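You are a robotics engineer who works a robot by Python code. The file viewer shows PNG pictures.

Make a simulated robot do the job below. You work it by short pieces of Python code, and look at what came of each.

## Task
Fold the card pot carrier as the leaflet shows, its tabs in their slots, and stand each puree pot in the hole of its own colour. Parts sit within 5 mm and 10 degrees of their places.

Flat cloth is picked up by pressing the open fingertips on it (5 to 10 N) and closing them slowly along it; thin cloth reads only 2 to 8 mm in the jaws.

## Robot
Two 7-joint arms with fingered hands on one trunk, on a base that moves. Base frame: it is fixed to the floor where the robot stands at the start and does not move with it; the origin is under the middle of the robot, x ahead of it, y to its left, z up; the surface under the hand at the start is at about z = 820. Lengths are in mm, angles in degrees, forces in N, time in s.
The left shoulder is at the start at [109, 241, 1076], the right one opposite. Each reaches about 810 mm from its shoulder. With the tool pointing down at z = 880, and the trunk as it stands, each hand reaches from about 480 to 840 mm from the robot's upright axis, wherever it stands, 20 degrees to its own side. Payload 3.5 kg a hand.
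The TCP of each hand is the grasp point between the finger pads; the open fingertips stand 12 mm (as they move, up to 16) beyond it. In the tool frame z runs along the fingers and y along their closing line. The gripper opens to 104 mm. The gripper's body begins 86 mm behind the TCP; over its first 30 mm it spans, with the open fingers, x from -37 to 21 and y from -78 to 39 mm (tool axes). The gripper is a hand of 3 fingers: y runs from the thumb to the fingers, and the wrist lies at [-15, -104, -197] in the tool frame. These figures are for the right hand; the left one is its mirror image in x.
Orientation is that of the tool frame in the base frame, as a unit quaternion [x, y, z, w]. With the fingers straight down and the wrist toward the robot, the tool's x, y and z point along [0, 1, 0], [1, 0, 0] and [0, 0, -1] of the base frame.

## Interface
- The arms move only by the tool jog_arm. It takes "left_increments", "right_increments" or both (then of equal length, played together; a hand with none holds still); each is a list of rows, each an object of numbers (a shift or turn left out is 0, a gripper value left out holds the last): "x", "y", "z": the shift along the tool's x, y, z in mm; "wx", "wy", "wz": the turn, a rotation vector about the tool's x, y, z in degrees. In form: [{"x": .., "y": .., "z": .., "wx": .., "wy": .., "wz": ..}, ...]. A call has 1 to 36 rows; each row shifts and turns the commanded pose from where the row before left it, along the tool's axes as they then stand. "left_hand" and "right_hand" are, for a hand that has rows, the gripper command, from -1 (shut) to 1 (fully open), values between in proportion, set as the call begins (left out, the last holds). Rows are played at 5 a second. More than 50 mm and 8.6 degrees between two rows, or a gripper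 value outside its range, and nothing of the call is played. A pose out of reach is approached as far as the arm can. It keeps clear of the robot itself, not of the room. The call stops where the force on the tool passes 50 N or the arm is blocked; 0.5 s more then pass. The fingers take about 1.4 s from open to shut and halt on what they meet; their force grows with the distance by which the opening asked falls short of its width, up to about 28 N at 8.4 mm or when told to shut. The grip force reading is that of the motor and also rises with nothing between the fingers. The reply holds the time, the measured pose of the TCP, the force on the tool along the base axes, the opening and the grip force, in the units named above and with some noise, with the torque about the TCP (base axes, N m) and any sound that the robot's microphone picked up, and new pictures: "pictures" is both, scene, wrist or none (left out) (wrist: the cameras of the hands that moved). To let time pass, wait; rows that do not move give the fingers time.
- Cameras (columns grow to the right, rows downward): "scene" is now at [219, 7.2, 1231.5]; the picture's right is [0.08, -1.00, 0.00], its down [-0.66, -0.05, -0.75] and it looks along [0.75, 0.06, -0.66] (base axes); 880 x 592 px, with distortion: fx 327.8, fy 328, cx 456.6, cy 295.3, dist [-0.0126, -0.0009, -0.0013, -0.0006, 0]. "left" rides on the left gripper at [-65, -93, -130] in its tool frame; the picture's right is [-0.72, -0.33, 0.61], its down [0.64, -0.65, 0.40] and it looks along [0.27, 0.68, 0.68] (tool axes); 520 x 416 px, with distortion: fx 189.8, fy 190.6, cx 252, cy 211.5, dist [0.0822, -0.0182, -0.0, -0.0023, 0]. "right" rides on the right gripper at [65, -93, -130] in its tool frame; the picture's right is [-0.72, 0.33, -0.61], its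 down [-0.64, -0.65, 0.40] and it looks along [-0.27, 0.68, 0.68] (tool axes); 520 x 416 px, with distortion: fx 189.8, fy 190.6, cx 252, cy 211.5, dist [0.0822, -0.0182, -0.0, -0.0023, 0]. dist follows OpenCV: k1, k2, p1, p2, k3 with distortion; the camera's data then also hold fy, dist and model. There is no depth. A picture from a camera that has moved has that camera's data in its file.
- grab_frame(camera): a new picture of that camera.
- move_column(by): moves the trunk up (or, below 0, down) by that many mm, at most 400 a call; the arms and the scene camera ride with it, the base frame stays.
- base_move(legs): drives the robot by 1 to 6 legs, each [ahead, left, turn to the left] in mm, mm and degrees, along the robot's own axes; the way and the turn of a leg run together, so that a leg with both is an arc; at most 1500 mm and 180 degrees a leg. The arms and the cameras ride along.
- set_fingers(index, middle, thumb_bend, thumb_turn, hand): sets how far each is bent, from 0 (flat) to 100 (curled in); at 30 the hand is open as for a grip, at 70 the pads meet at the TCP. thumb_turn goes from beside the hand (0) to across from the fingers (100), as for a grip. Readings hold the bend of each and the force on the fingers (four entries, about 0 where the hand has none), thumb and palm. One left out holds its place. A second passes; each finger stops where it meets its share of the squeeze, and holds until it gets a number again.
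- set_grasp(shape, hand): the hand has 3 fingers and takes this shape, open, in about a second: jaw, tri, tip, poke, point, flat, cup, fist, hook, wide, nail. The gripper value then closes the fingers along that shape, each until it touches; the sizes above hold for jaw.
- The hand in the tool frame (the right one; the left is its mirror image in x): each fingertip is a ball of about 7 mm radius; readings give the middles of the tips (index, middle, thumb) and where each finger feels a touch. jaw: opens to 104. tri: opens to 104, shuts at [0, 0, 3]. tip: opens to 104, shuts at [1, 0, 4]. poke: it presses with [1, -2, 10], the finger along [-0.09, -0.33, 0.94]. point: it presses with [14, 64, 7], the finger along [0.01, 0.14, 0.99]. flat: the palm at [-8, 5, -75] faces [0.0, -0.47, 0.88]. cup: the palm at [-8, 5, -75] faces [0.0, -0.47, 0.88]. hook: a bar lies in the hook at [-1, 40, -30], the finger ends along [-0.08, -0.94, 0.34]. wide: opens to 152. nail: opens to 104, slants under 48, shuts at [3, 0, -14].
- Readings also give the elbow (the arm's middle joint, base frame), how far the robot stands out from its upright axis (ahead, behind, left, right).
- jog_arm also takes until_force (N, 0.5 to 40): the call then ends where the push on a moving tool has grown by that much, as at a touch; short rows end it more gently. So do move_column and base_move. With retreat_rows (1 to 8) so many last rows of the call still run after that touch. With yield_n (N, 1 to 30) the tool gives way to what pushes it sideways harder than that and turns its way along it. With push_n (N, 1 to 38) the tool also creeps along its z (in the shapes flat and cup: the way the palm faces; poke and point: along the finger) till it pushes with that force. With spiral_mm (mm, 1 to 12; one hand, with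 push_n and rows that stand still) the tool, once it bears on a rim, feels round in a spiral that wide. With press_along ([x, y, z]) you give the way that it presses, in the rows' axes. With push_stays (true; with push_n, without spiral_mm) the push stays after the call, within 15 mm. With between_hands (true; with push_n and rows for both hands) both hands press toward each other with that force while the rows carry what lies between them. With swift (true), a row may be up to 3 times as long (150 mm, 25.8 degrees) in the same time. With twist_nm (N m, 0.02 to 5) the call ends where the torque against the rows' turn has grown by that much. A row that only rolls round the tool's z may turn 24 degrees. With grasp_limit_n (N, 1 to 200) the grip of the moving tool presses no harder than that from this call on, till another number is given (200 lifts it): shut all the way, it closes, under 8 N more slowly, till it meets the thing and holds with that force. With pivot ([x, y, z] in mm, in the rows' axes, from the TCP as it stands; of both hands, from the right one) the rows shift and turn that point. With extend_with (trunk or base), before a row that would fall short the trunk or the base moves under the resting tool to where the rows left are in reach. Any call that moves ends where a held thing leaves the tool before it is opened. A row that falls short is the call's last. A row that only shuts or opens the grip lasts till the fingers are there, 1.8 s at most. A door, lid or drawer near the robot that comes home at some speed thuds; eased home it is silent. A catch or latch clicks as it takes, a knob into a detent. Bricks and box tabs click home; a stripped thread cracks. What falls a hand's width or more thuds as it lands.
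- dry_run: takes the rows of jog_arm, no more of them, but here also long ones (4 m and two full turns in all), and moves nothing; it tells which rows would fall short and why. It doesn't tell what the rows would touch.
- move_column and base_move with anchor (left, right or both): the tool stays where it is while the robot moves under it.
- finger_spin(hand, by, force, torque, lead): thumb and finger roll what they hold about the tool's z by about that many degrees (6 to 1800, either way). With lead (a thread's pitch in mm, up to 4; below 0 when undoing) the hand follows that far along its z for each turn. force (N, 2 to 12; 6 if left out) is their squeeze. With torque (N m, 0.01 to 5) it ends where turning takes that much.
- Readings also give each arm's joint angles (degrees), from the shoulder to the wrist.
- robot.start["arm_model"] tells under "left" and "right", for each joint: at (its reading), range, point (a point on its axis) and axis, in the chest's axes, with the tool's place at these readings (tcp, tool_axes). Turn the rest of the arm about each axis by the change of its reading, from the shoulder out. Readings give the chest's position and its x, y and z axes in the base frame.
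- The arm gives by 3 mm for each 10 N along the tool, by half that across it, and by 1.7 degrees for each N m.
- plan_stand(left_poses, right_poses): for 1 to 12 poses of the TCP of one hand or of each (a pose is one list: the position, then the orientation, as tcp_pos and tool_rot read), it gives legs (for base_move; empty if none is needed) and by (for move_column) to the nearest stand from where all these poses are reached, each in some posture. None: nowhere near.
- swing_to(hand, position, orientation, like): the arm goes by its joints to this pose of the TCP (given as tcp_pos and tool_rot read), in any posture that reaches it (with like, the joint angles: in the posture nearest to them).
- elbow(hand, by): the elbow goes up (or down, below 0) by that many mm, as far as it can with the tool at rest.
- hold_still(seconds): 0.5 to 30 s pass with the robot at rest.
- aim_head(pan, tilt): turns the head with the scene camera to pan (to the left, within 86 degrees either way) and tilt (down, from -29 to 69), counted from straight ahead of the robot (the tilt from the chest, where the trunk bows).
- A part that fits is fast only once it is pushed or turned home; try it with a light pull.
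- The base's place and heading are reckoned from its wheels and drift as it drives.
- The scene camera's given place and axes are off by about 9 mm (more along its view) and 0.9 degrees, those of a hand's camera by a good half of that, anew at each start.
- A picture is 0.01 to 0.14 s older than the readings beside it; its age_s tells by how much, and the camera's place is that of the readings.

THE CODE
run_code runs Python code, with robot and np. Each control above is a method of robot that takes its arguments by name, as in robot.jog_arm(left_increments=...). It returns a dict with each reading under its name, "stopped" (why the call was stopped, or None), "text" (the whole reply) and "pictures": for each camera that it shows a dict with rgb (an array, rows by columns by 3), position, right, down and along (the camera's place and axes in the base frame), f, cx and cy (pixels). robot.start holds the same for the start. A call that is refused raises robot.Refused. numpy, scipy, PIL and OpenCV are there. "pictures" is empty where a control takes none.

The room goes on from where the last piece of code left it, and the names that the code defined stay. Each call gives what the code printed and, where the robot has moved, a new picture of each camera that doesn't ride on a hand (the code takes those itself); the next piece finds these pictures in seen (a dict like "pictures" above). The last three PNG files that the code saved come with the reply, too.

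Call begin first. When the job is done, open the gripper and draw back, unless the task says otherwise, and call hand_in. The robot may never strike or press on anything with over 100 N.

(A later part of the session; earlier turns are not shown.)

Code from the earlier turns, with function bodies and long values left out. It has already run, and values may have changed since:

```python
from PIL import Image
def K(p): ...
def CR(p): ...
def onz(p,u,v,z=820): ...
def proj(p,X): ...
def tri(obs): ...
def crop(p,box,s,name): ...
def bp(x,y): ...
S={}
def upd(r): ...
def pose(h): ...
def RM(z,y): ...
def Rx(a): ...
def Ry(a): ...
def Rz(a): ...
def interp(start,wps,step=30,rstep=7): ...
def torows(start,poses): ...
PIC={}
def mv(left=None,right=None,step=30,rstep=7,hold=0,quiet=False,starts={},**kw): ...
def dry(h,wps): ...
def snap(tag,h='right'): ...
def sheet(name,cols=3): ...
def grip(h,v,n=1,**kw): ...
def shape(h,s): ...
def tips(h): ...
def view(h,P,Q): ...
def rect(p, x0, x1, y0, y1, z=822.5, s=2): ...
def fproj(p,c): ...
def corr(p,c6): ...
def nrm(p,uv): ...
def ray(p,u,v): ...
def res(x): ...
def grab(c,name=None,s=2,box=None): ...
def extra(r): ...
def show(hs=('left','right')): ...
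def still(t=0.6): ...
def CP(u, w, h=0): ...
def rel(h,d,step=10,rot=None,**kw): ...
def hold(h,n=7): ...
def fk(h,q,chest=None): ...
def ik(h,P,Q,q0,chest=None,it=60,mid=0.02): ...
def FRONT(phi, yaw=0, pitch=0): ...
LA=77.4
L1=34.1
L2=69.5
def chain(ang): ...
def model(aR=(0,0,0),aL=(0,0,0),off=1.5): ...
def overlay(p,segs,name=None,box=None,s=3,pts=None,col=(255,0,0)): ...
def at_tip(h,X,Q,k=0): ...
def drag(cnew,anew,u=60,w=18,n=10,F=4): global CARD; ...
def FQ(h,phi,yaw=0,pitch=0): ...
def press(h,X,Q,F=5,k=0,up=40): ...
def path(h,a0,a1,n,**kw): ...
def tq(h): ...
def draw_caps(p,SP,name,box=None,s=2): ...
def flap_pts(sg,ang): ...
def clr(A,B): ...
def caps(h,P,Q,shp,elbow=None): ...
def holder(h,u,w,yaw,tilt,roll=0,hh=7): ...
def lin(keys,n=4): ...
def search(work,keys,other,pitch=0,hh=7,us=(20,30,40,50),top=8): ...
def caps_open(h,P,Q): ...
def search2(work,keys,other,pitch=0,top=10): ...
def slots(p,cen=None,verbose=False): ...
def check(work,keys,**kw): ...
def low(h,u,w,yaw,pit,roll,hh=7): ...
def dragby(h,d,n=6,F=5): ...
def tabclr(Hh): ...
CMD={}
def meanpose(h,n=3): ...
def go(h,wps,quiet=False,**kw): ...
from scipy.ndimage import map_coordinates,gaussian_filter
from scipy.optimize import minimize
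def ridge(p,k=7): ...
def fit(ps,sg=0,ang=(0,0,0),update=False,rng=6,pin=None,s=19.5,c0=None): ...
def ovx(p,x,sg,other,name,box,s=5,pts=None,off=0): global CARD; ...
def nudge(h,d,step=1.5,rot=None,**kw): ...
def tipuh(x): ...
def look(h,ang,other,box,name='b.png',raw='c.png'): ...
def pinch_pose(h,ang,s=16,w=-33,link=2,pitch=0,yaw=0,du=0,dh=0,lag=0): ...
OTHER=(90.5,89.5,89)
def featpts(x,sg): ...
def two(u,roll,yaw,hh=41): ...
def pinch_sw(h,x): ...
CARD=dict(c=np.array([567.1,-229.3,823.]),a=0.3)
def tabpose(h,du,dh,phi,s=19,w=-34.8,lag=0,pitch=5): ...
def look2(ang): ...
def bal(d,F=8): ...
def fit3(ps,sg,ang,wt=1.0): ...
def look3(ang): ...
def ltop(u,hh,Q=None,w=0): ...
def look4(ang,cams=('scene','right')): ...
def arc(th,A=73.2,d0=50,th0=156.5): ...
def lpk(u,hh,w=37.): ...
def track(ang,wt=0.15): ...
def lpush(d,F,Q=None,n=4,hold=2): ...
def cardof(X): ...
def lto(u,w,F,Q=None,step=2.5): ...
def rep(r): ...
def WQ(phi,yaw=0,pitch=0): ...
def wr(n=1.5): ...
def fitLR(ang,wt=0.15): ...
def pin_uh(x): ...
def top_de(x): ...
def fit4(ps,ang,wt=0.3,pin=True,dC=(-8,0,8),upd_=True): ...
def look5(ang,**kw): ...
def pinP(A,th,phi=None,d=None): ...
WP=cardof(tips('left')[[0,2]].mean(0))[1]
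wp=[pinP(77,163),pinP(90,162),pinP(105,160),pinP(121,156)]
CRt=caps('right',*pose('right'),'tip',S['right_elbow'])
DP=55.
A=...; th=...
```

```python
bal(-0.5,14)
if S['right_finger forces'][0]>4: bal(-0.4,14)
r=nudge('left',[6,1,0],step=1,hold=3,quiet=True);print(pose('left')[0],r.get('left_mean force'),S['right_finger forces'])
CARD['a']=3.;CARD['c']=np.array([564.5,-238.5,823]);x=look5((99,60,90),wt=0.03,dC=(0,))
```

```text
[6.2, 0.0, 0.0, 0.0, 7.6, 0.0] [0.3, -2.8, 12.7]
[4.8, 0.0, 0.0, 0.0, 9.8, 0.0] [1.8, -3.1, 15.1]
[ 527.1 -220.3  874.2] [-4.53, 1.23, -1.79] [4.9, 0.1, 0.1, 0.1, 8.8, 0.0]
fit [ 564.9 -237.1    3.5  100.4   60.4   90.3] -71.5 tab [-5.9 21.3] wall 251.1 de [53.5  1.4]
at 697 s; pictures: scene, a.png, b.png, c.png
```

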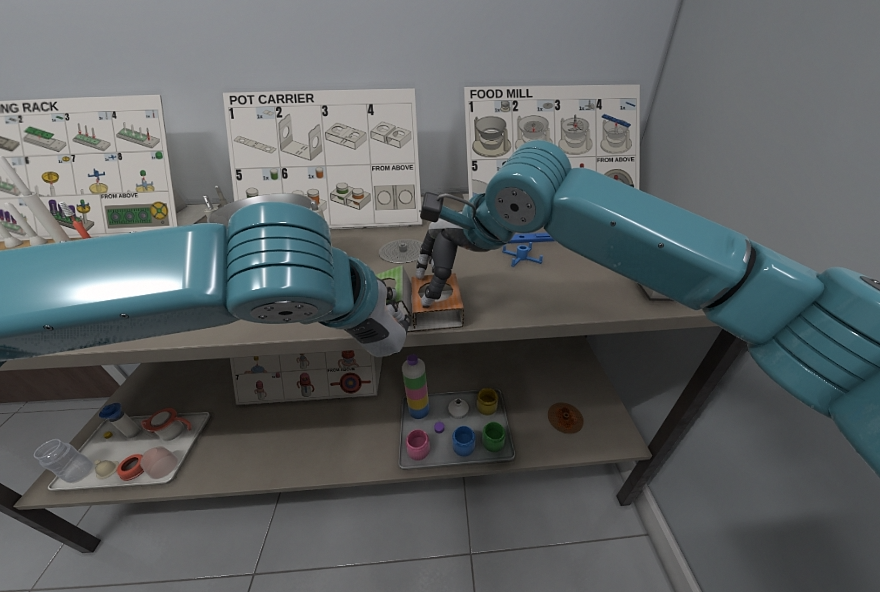

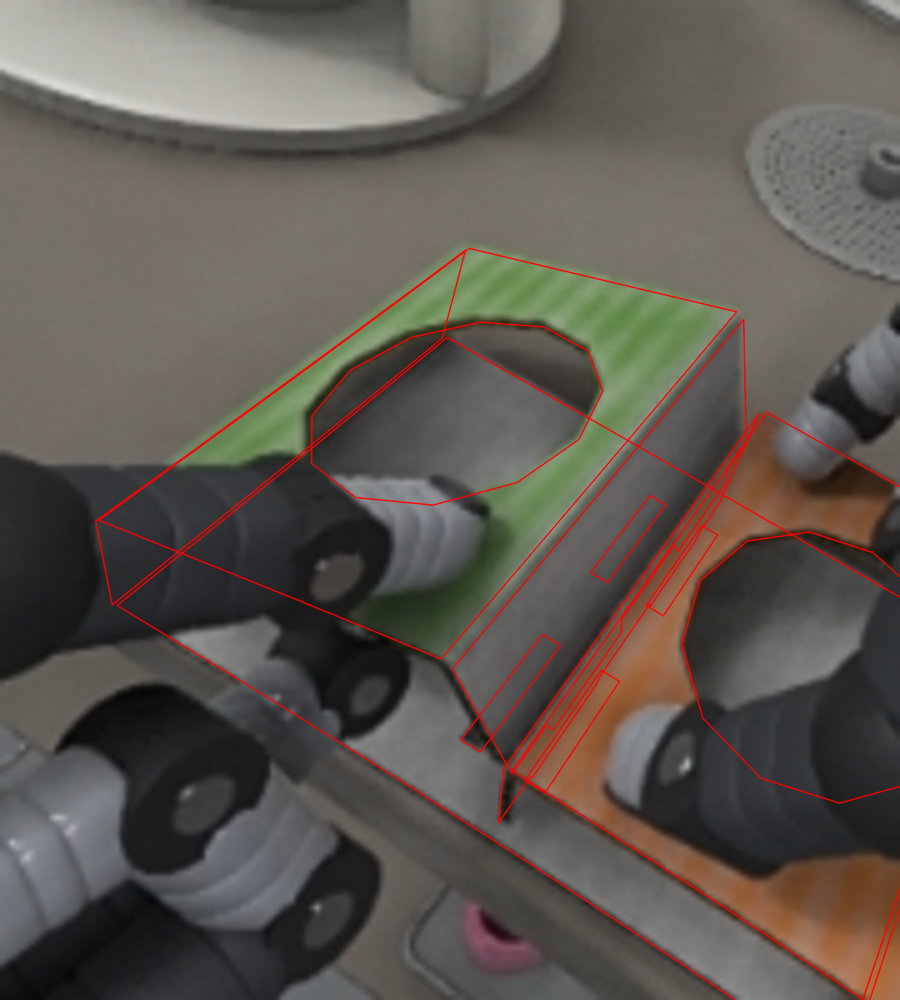

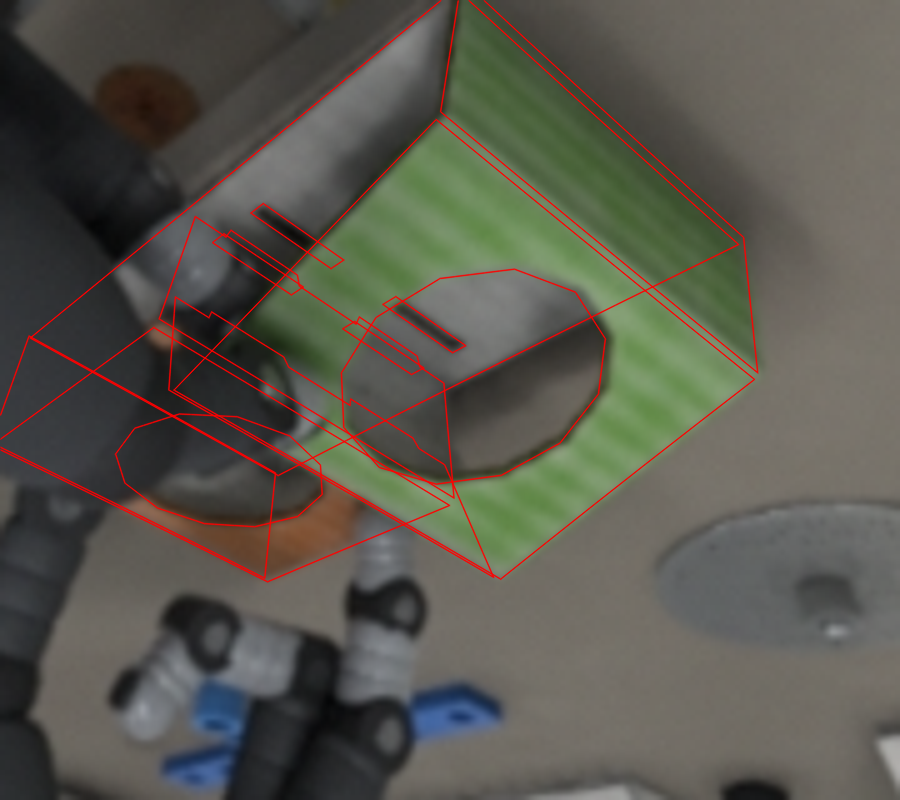

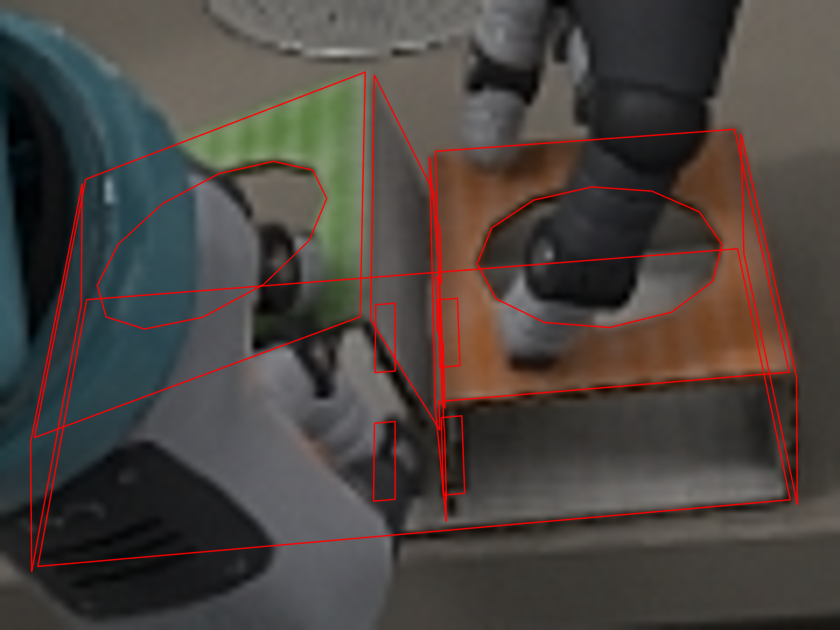

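```python
bal(-0.2,20)
for i in range(3):
    r=nudge('left',[0.3,-4,0.2],step=1.,hold=3,quiet=True);F=r.get('left_mean force');print(pose('left')[0],F,S['left_finger forces'],'R',S['right_force'],S['right_finger forces'])
    x=look5(x[3:]+[6,-6,6],wt=0.05,dC=(0,))
    if np.linalg.norm(F[1:])>8.5 or x[2]>6 or x[5]>108: break
```

```text
[1.6, 0.1, 0.0, 0.0, 17.6, 0.0] [3.6, -2.2, 19.3]
[ 527.8 -224.3  874.2] [-4.8, 4.94, -1.65] [12.1, 0.0, 0.1, 0.0, 12.4, 0.0] R [3.2, -0.7, 19.6] [3.2, 0.0, 0.0, 0.0, 16.2, 0.1]
fit [ 565.8 -237.5    3.9  102.7   57.5   94.8] -65.0 tab [-4.7 20.8] wall 255.0 de [55.  1.]
[ 527.9 -227.5  873.5] [-4.42, 6.25, -3.08] [13.6, 0.1, 0.0, 0.1, 12.5, 0.0] R [2.6, -1.1, 21.1] [4.3, 0.1, 0.0, 0.1, 16.3, 0.0]
fit [ 564.5 -237.7    3.6  110.3   49.4  100.9] -68.8 tab [-5.4 19.5] wall 260.6 de [55.9  0.8]
[ 528.9 -232.6  873.1] [-3.19, 6.83, -4.31] [13.7, 0.0, 0.1, 0.1, 13.0, 0.0] R [3.8, -2.7, 19.8] [5.0, 0.0, 0.0, 0.1, 14.7, 0.0]
fit [ 566.1 -240.1    3.2  115.1   44.1  102.8] -66.3 tab [-7.  18.8] wall 262.0 de [56.6  0.8]
at 704 s; pictures: scene, a.png, b.png, c.png
```

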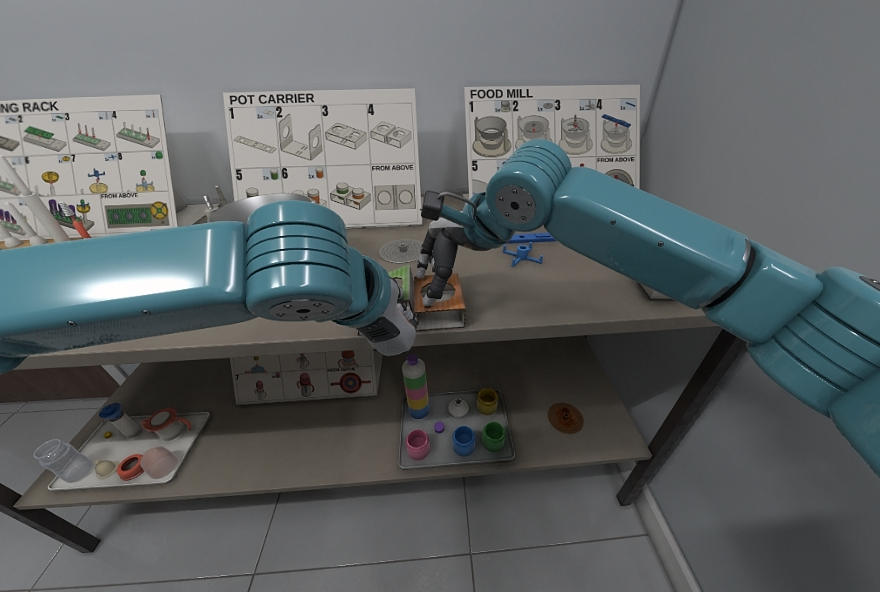

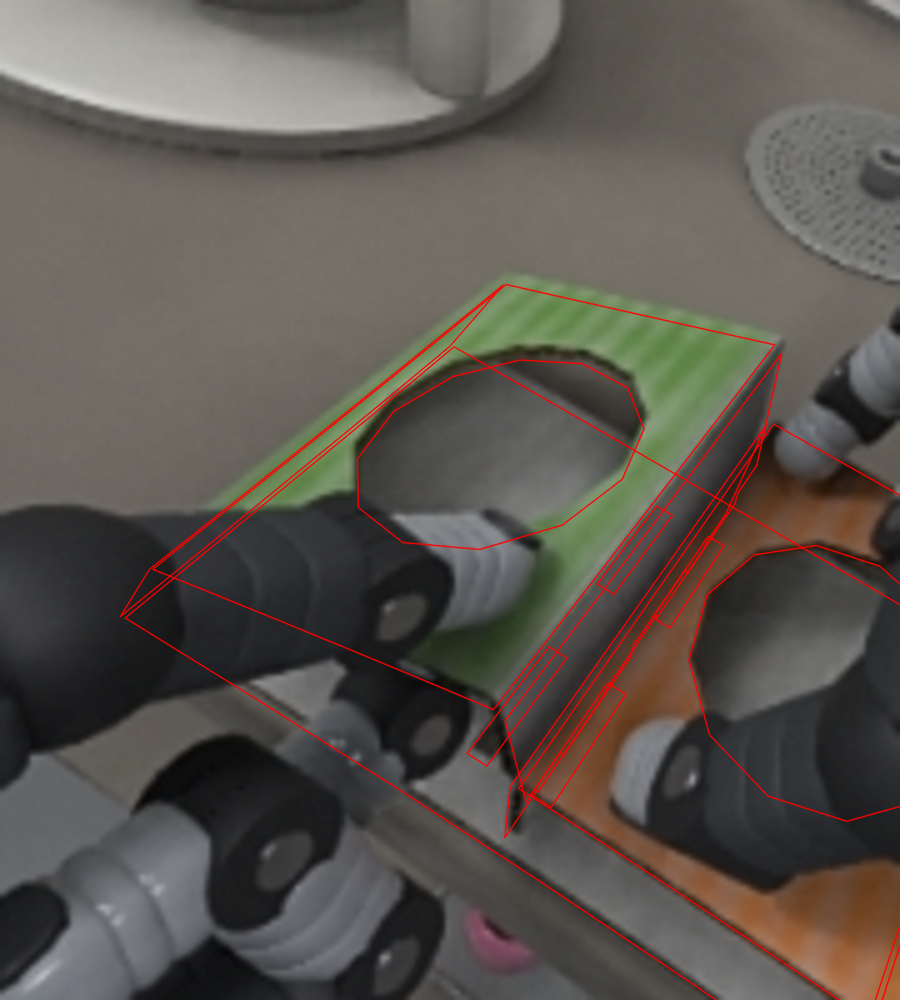

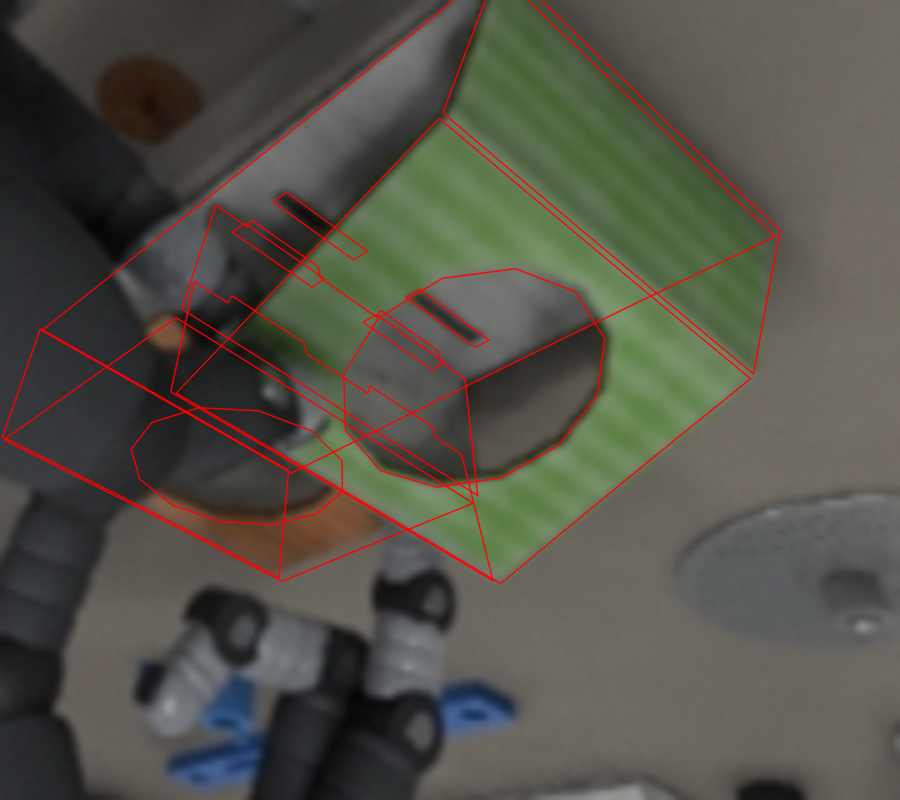

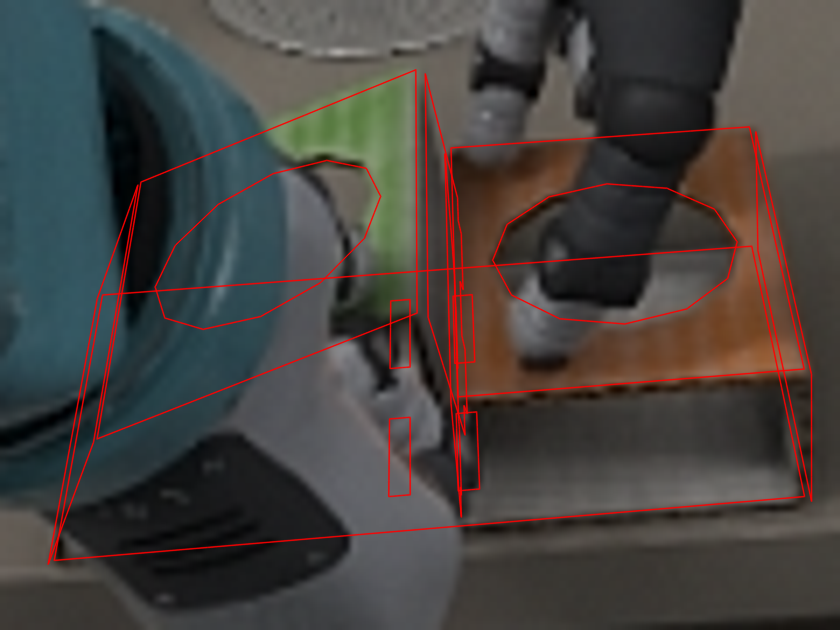

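```python
for i in range(3): print(*wr(10))
DP=55.5;WP=cardof(tips('left')[[0,2]].mean(0))[1];print(WP)
CARD['c']=np.array([565.5,-239,823]);CARD['a']=3.3
p0=pinP(114,159.3)[0];off=CMD['left'][0]-p0;print(off)
for A,th in ((105,162),(96,165),(88,168)):
    P,Q=pinP(A,th);r=go('left',[(P+[off[0]-1.5,0,0],Q)],step=1.5,rstep=3,hold=3,quiet=True);print(A,th,pose('left')[0],r.get('left_mean force'))
bal(0.3,12)
x=look5((88,80,85),wt=0.05)
```

```text
[-3.2  6.5 -3.5] [ 3.5 -4.4 20.2] [-0.  0.  0.]
[-1.9  5.8 -3.5] [ 2.2 -4.8 20.3] [-0.  0.  0.]
[-1.2  5.3 -3.4] [ 1.6 -4.6 20.4] [-0. -0.  0.]
-31.59825805579203
[ 4.6 -2.4  0.8]
105 162 [ 528.4 -226.9  874.9] [3.16, -0.55, -0.78]
96 165 [ 527.6 -222.9  874.3] [2.96, -1.66, -0.12]
88 168 [ 528.8 -218.1  871.8] [2.58, -2.32, 0.17]
[0.5, 0.0, 0.0, 0.1, 11.2, 0.0] [0.9, -1.4, 11.1]
fit [ 566.3 -242.3    1.1   89.4   73.6   84.2] -61.0 tab [-2.5 20. ] wall 247.3 de [54.5  1.1]
at 740 s; pictures: scene, a.png, b.png, c.png
```

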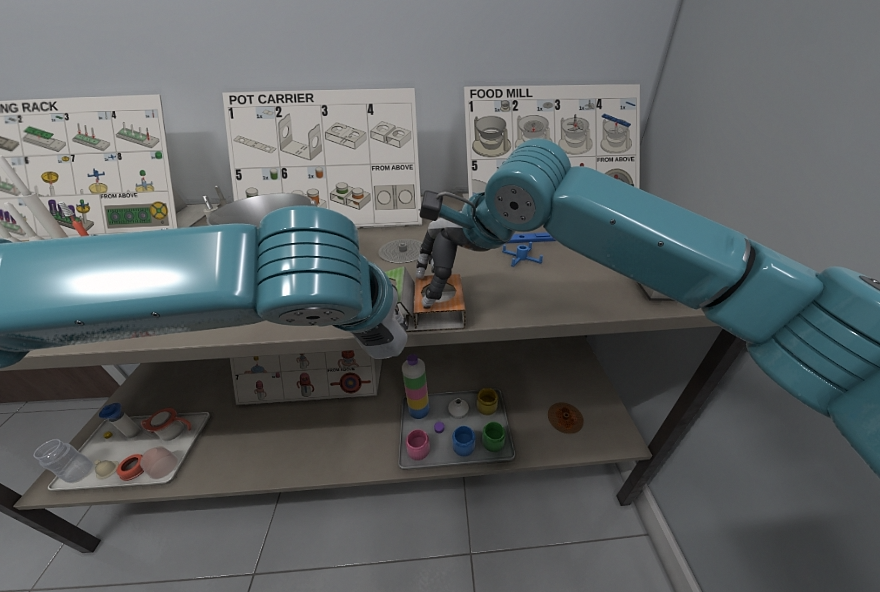

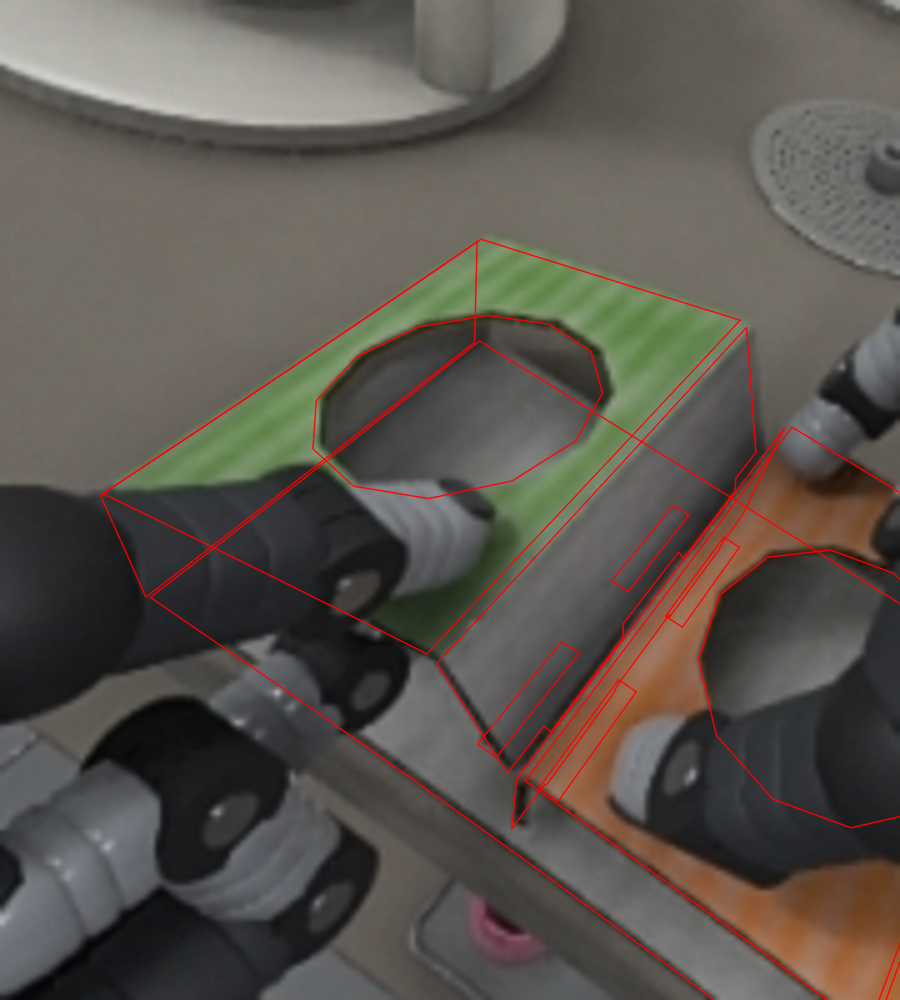

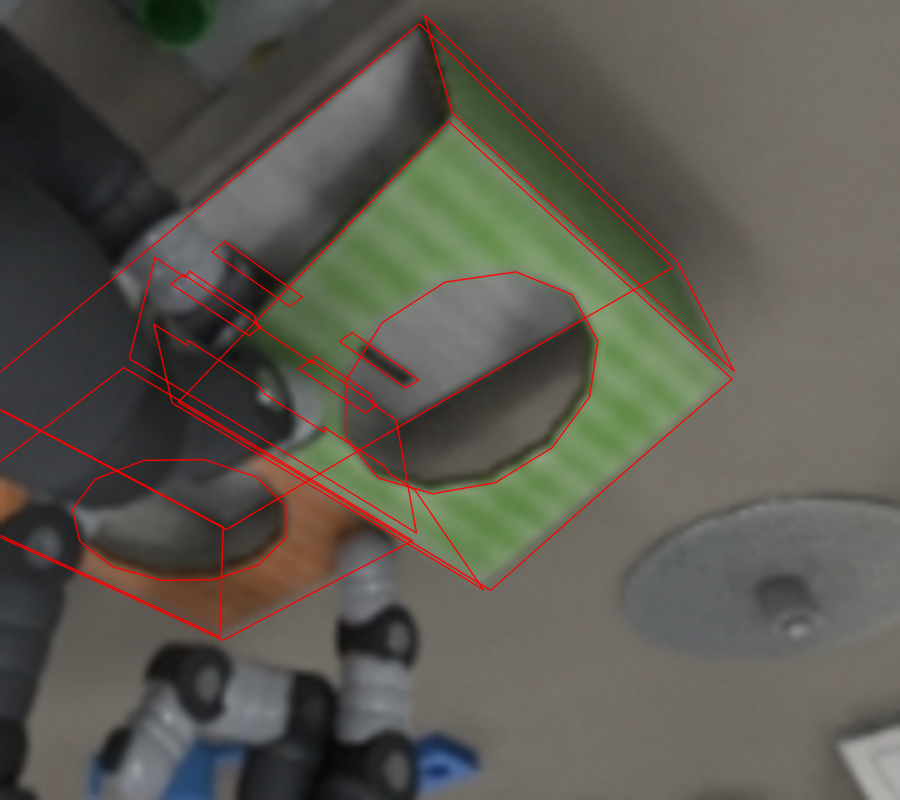

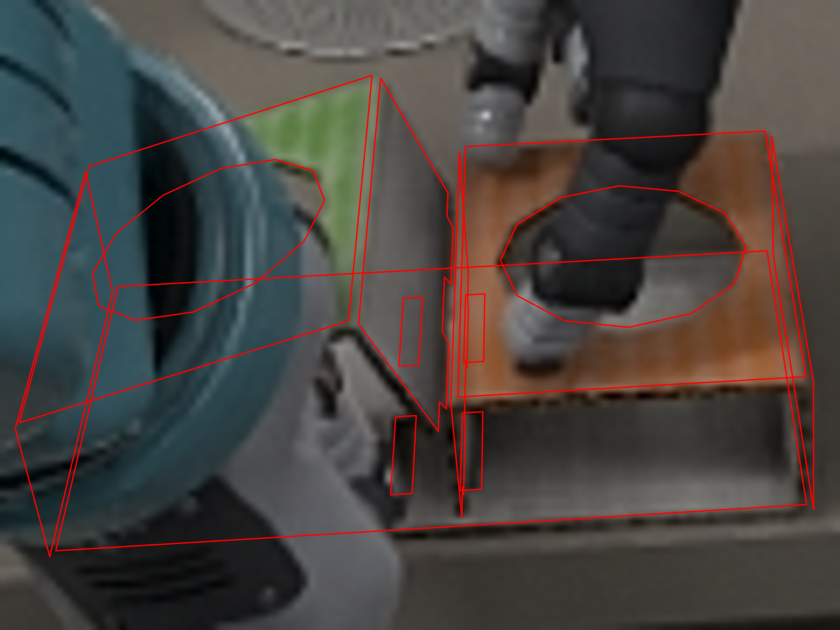

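```python
bal(0.5,12)
r=nudge('left',[0.8,1.0,-9],rot=Rx(6),step=1.5,rstep=2,hold=3,quiet=True);print(pose('left')[0],r.get('left_mean force'))
x=look5((87,85,85),wt=0.1)
xs=fit4([PIC['scene']],x[3:],wt=0.3,upd_=False,dC=(0,));xr=fit4([PIC['right']],x[3:],wt=0.3,upd_=False,dC=(0,))
crop(PIC['scene'],(385,268,435,340),14,'b.png')
```

```text
[7.3, 0.0, 0.0, 0.0, 3.5, 0.0] [-0.7, -2.8, 11.4]
[ 529.  -217.7  861.6] [-0.19, -2.59, 0.27]
fit [ 564.5 -240.9   -0.4   89.    83.9   87.1] -67.1 tab [2.8 6.1] wall 260.0 de [54.7  0.6]
fit [ 565.2 -240.7   -0.1   88.6   84.4   88.2] -29.2 tab [3.8 5.9] wall 261.1 de [55.   0.6]
fit [ 564.2 -241.    -0.3   88.6   84.1   82.6] -23.5 tab [0.2 7. ] wall 255.3 de [54.7  0.4]
at 744 s; pictures: scene, a.png, c.png, b.png
```

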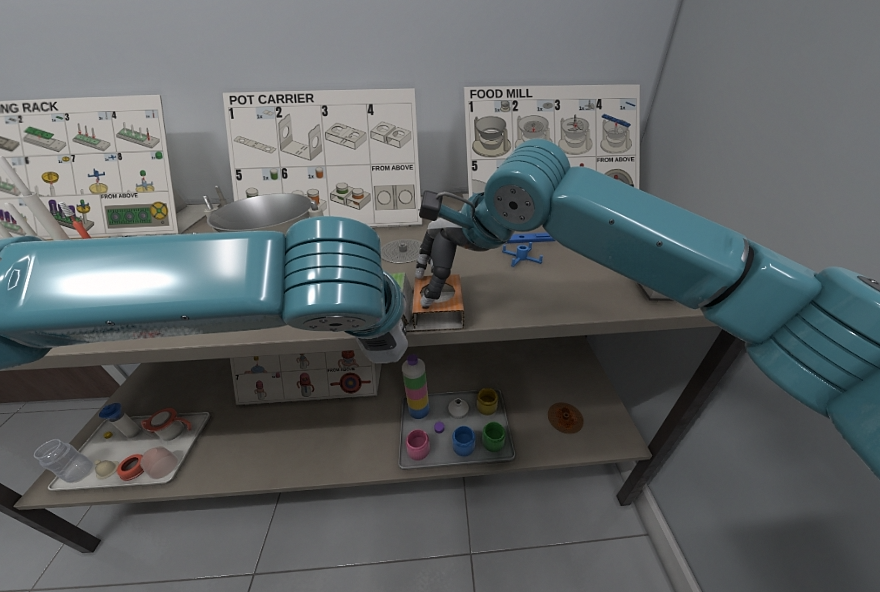

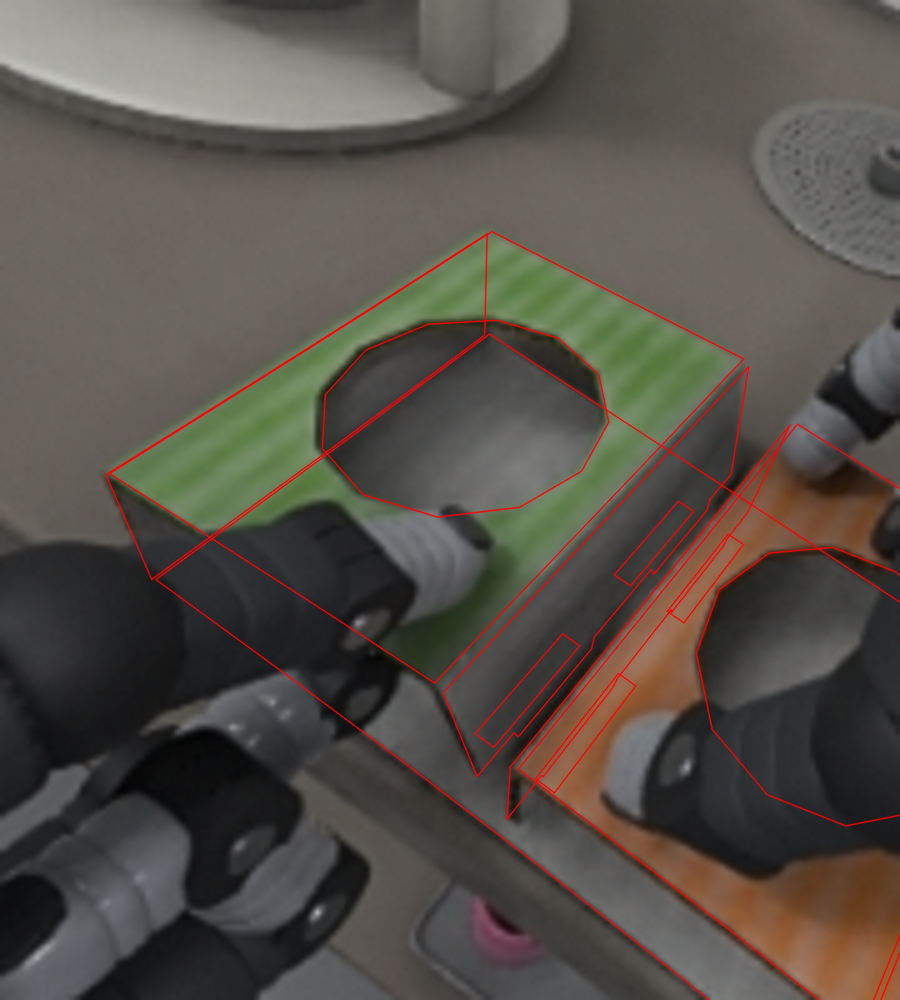

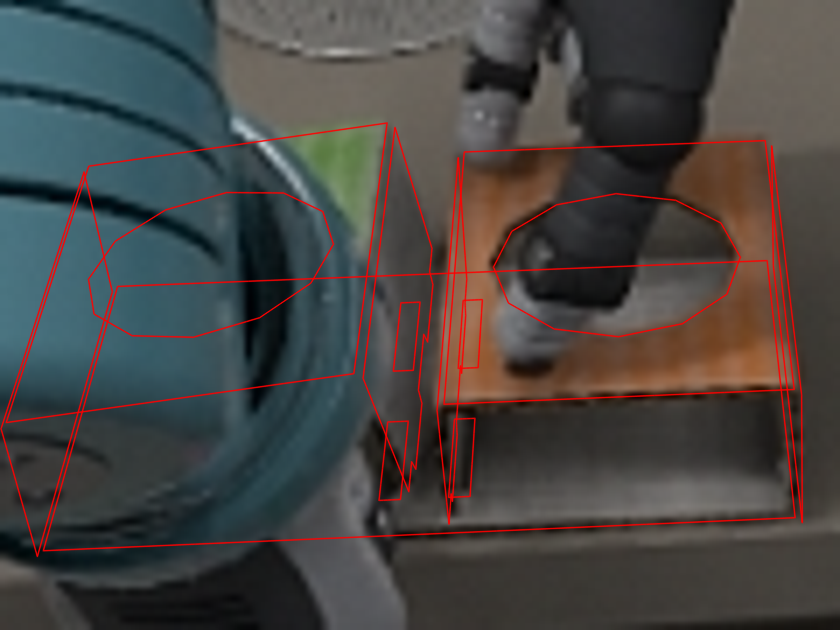

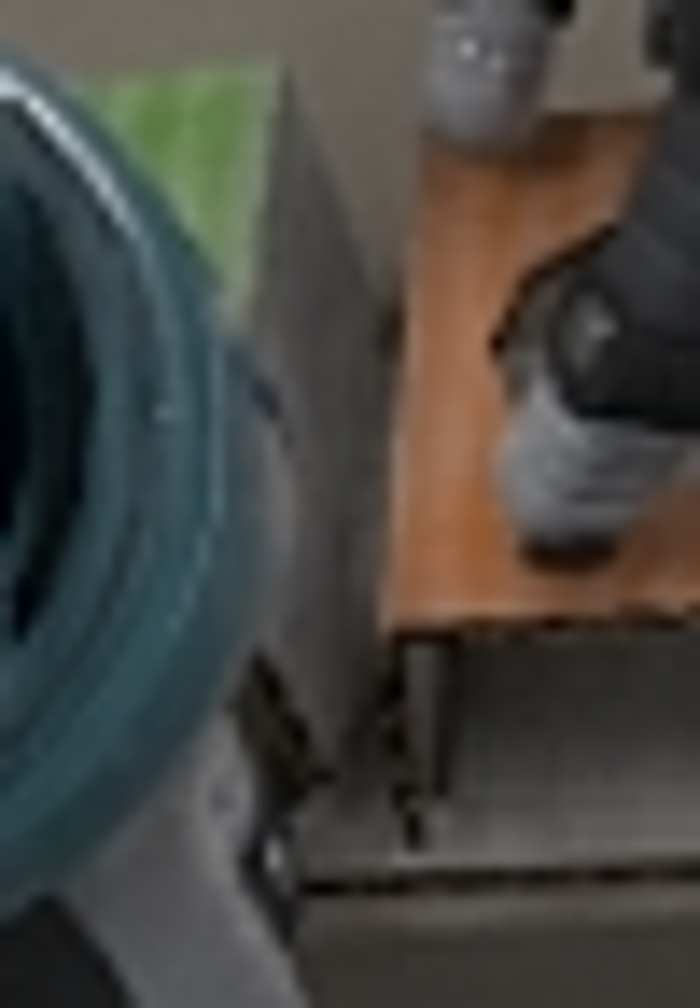

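```python
r=nudge('left',[0,1.2,-3.2],rot=Rx(4),step=1.,rstep=2,hold=3,quiet=True);print(pose('left')[0],r.get('left_mean force'))
x=look5((87,89,86),wt=0.1)
xs=fit4([PIC['scene']],x[3:],wt=0.3,upd_=False,dC=(0,));xr=fit4([PIC['right']],x[3:],wt=0.3,upd_=False,dC=(0,))
def enh(p,box,s,name):
    a=np.array(Image.fromarray(p['rgb']).crop(box).resize(((box[2]-box[0])*s,(box[3]-box[1])*s),Image.BICUBIC)).astype(float)
    Image.fromarray(np.clip((a/np.percentile(a,97))**0.8*255,0,255).astype('u1')).save(name)
enh(PIC['scene'],(385,268,435,340),14,'b.png');enh(PIC['right'],(175,195,275,305),9,'c.png')
```

```text
[ 529.3 -218.2  858.8] [-0.38, -2.87, 0.05]
fit [ 565.4 -240.1   -0.5   88.8   87.2   83.5] -66.0 tab [2.3 2.5] wall 259.5 de [55.6  0.9]
fit [ 565.5 -239.4   -0.4   89.1   86.6   83.7] -28.8 tab [2.1 2.8] wall 259.4 de [56.1  0.6]
fit [ 565.7 -240.3   -0.6   88.    87.5   84.2] -22.5 tab [2.9 3.1] wall 259.7 de [56.   0.4]
at 746 s; pictures: scene, a.png, b.png, c.png
```

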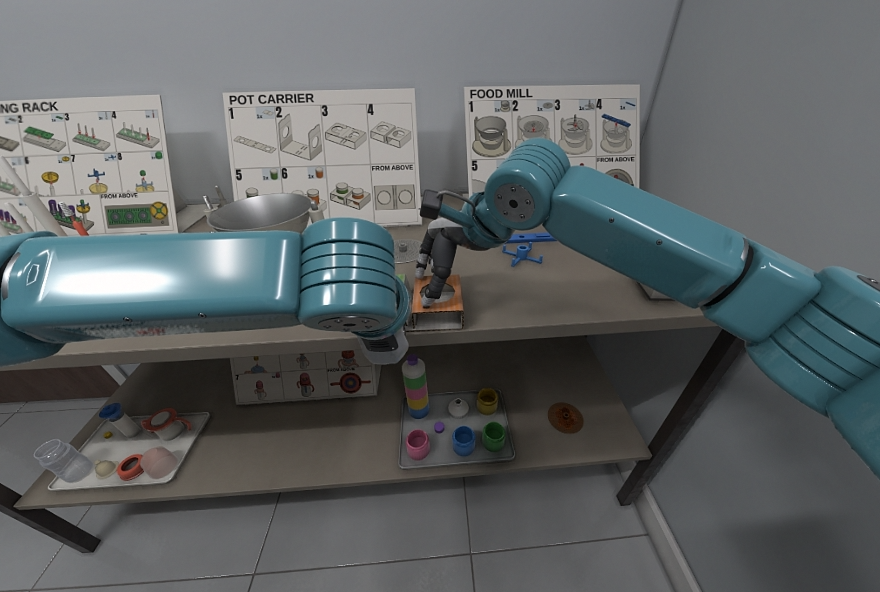

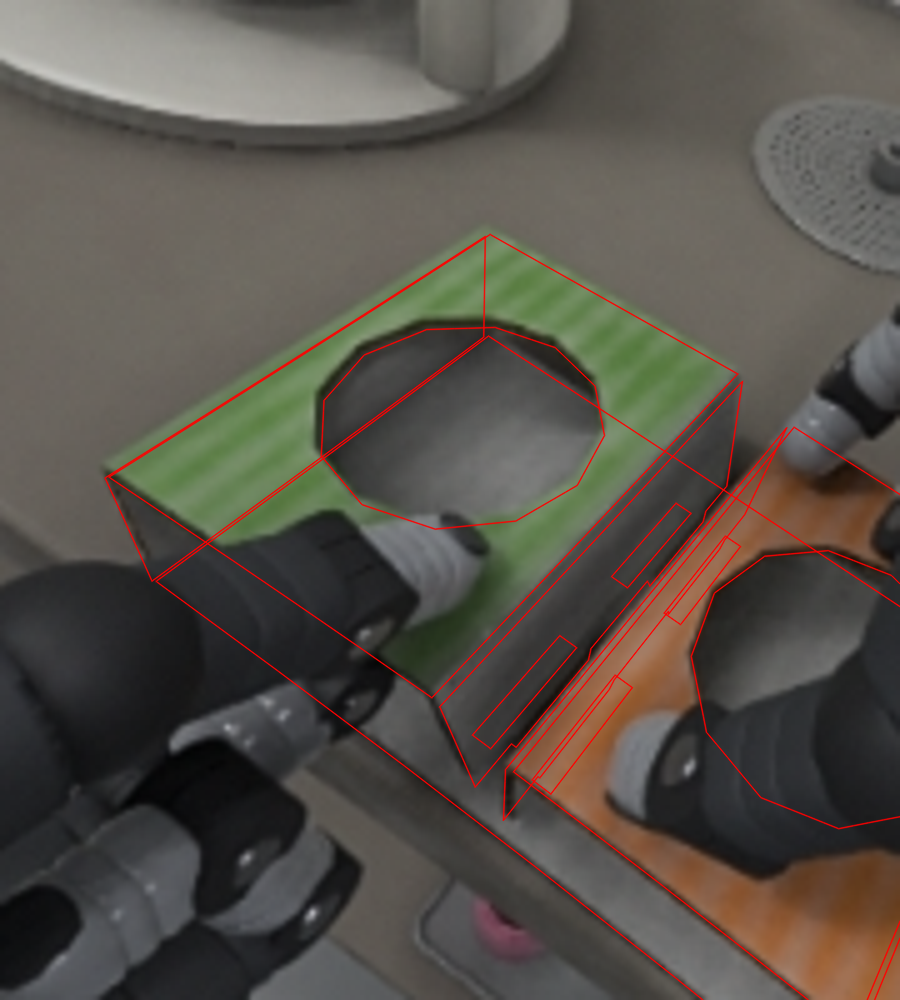

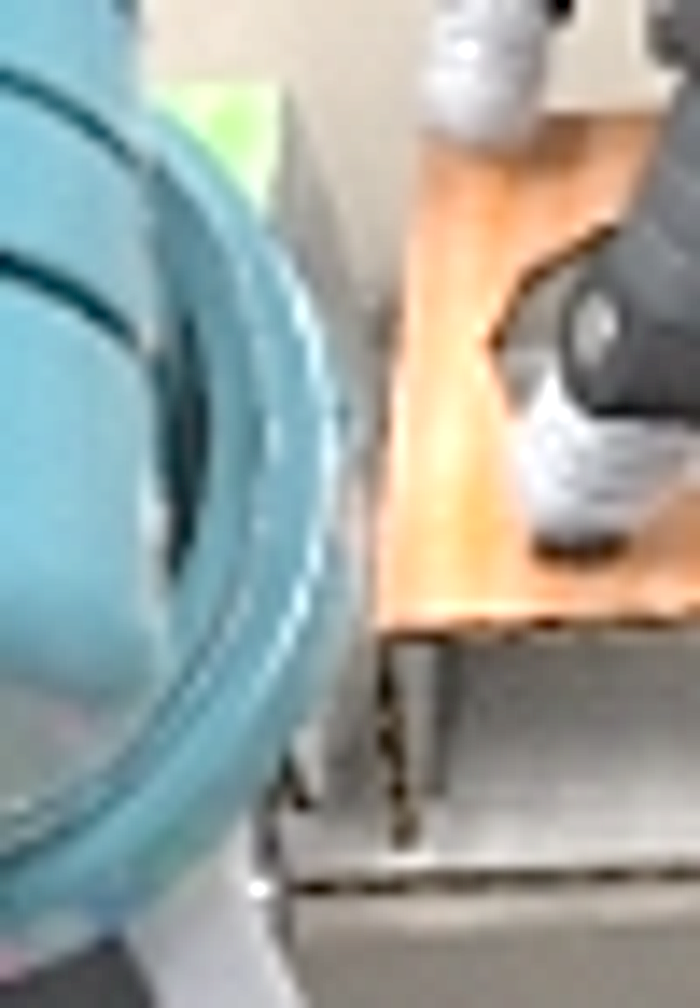

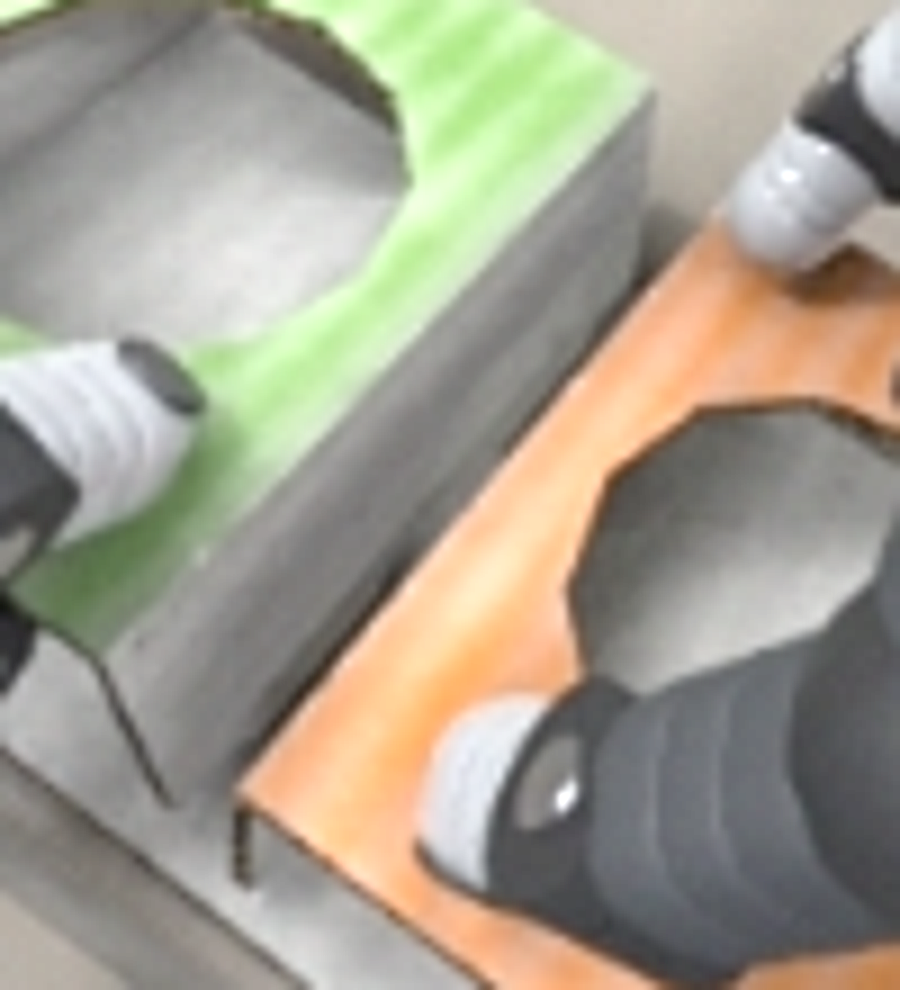

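```python
r=nudge('left',[0,3.5,0],step=1.,hold=3,quiet=True);print(pose('left')[0],r.get('left_mean force'))
x=look5((84,92,84),wt=0.1,dC=(0,))
for i in range(4):
    r=nudge('left',[0,0,-1.],step=1.,hold=3,quiet=True);F=r.get('left_mean force');print(pose('left')[0],F)
    if 'click' in r['text'] or F[2]>1.5: break
x=look5(x[3:]+[0,2,0],wt=0.1,dC=(0,))
enh(PIC['scene'],(385,268,435,340),14,'b.png');enh(PIC['right'],(175,195,275,305),9,'c.png')
```

```text
[ 529.4 -213.9  858.8] [0.96, -3.53, 0.4]
fit [ 566.2 -240.1   -1.1   83.    92.7   84.3] -63.0 tab [6.1 2.4] wall 260.1 de [55.2  1.1]
[ 528.9 -213.5  857.4] [1.36, -3.48, 0.66]
[ 529.4 -212.6  856.7] [1.34, -3.07, 0.25]
>> heard: click, click
[ 528.  -214.3  856.2] [1.72, -1.78, 1.03]
fit [ 566.1 -240.4   -1.2   83.8   94.4   87.9] -63.7 tab [ 9.2 -1. ] wall 266.2 de [54.2  1.1]
at 751 s; pictures: scene, a.png, b.png, c.png
```

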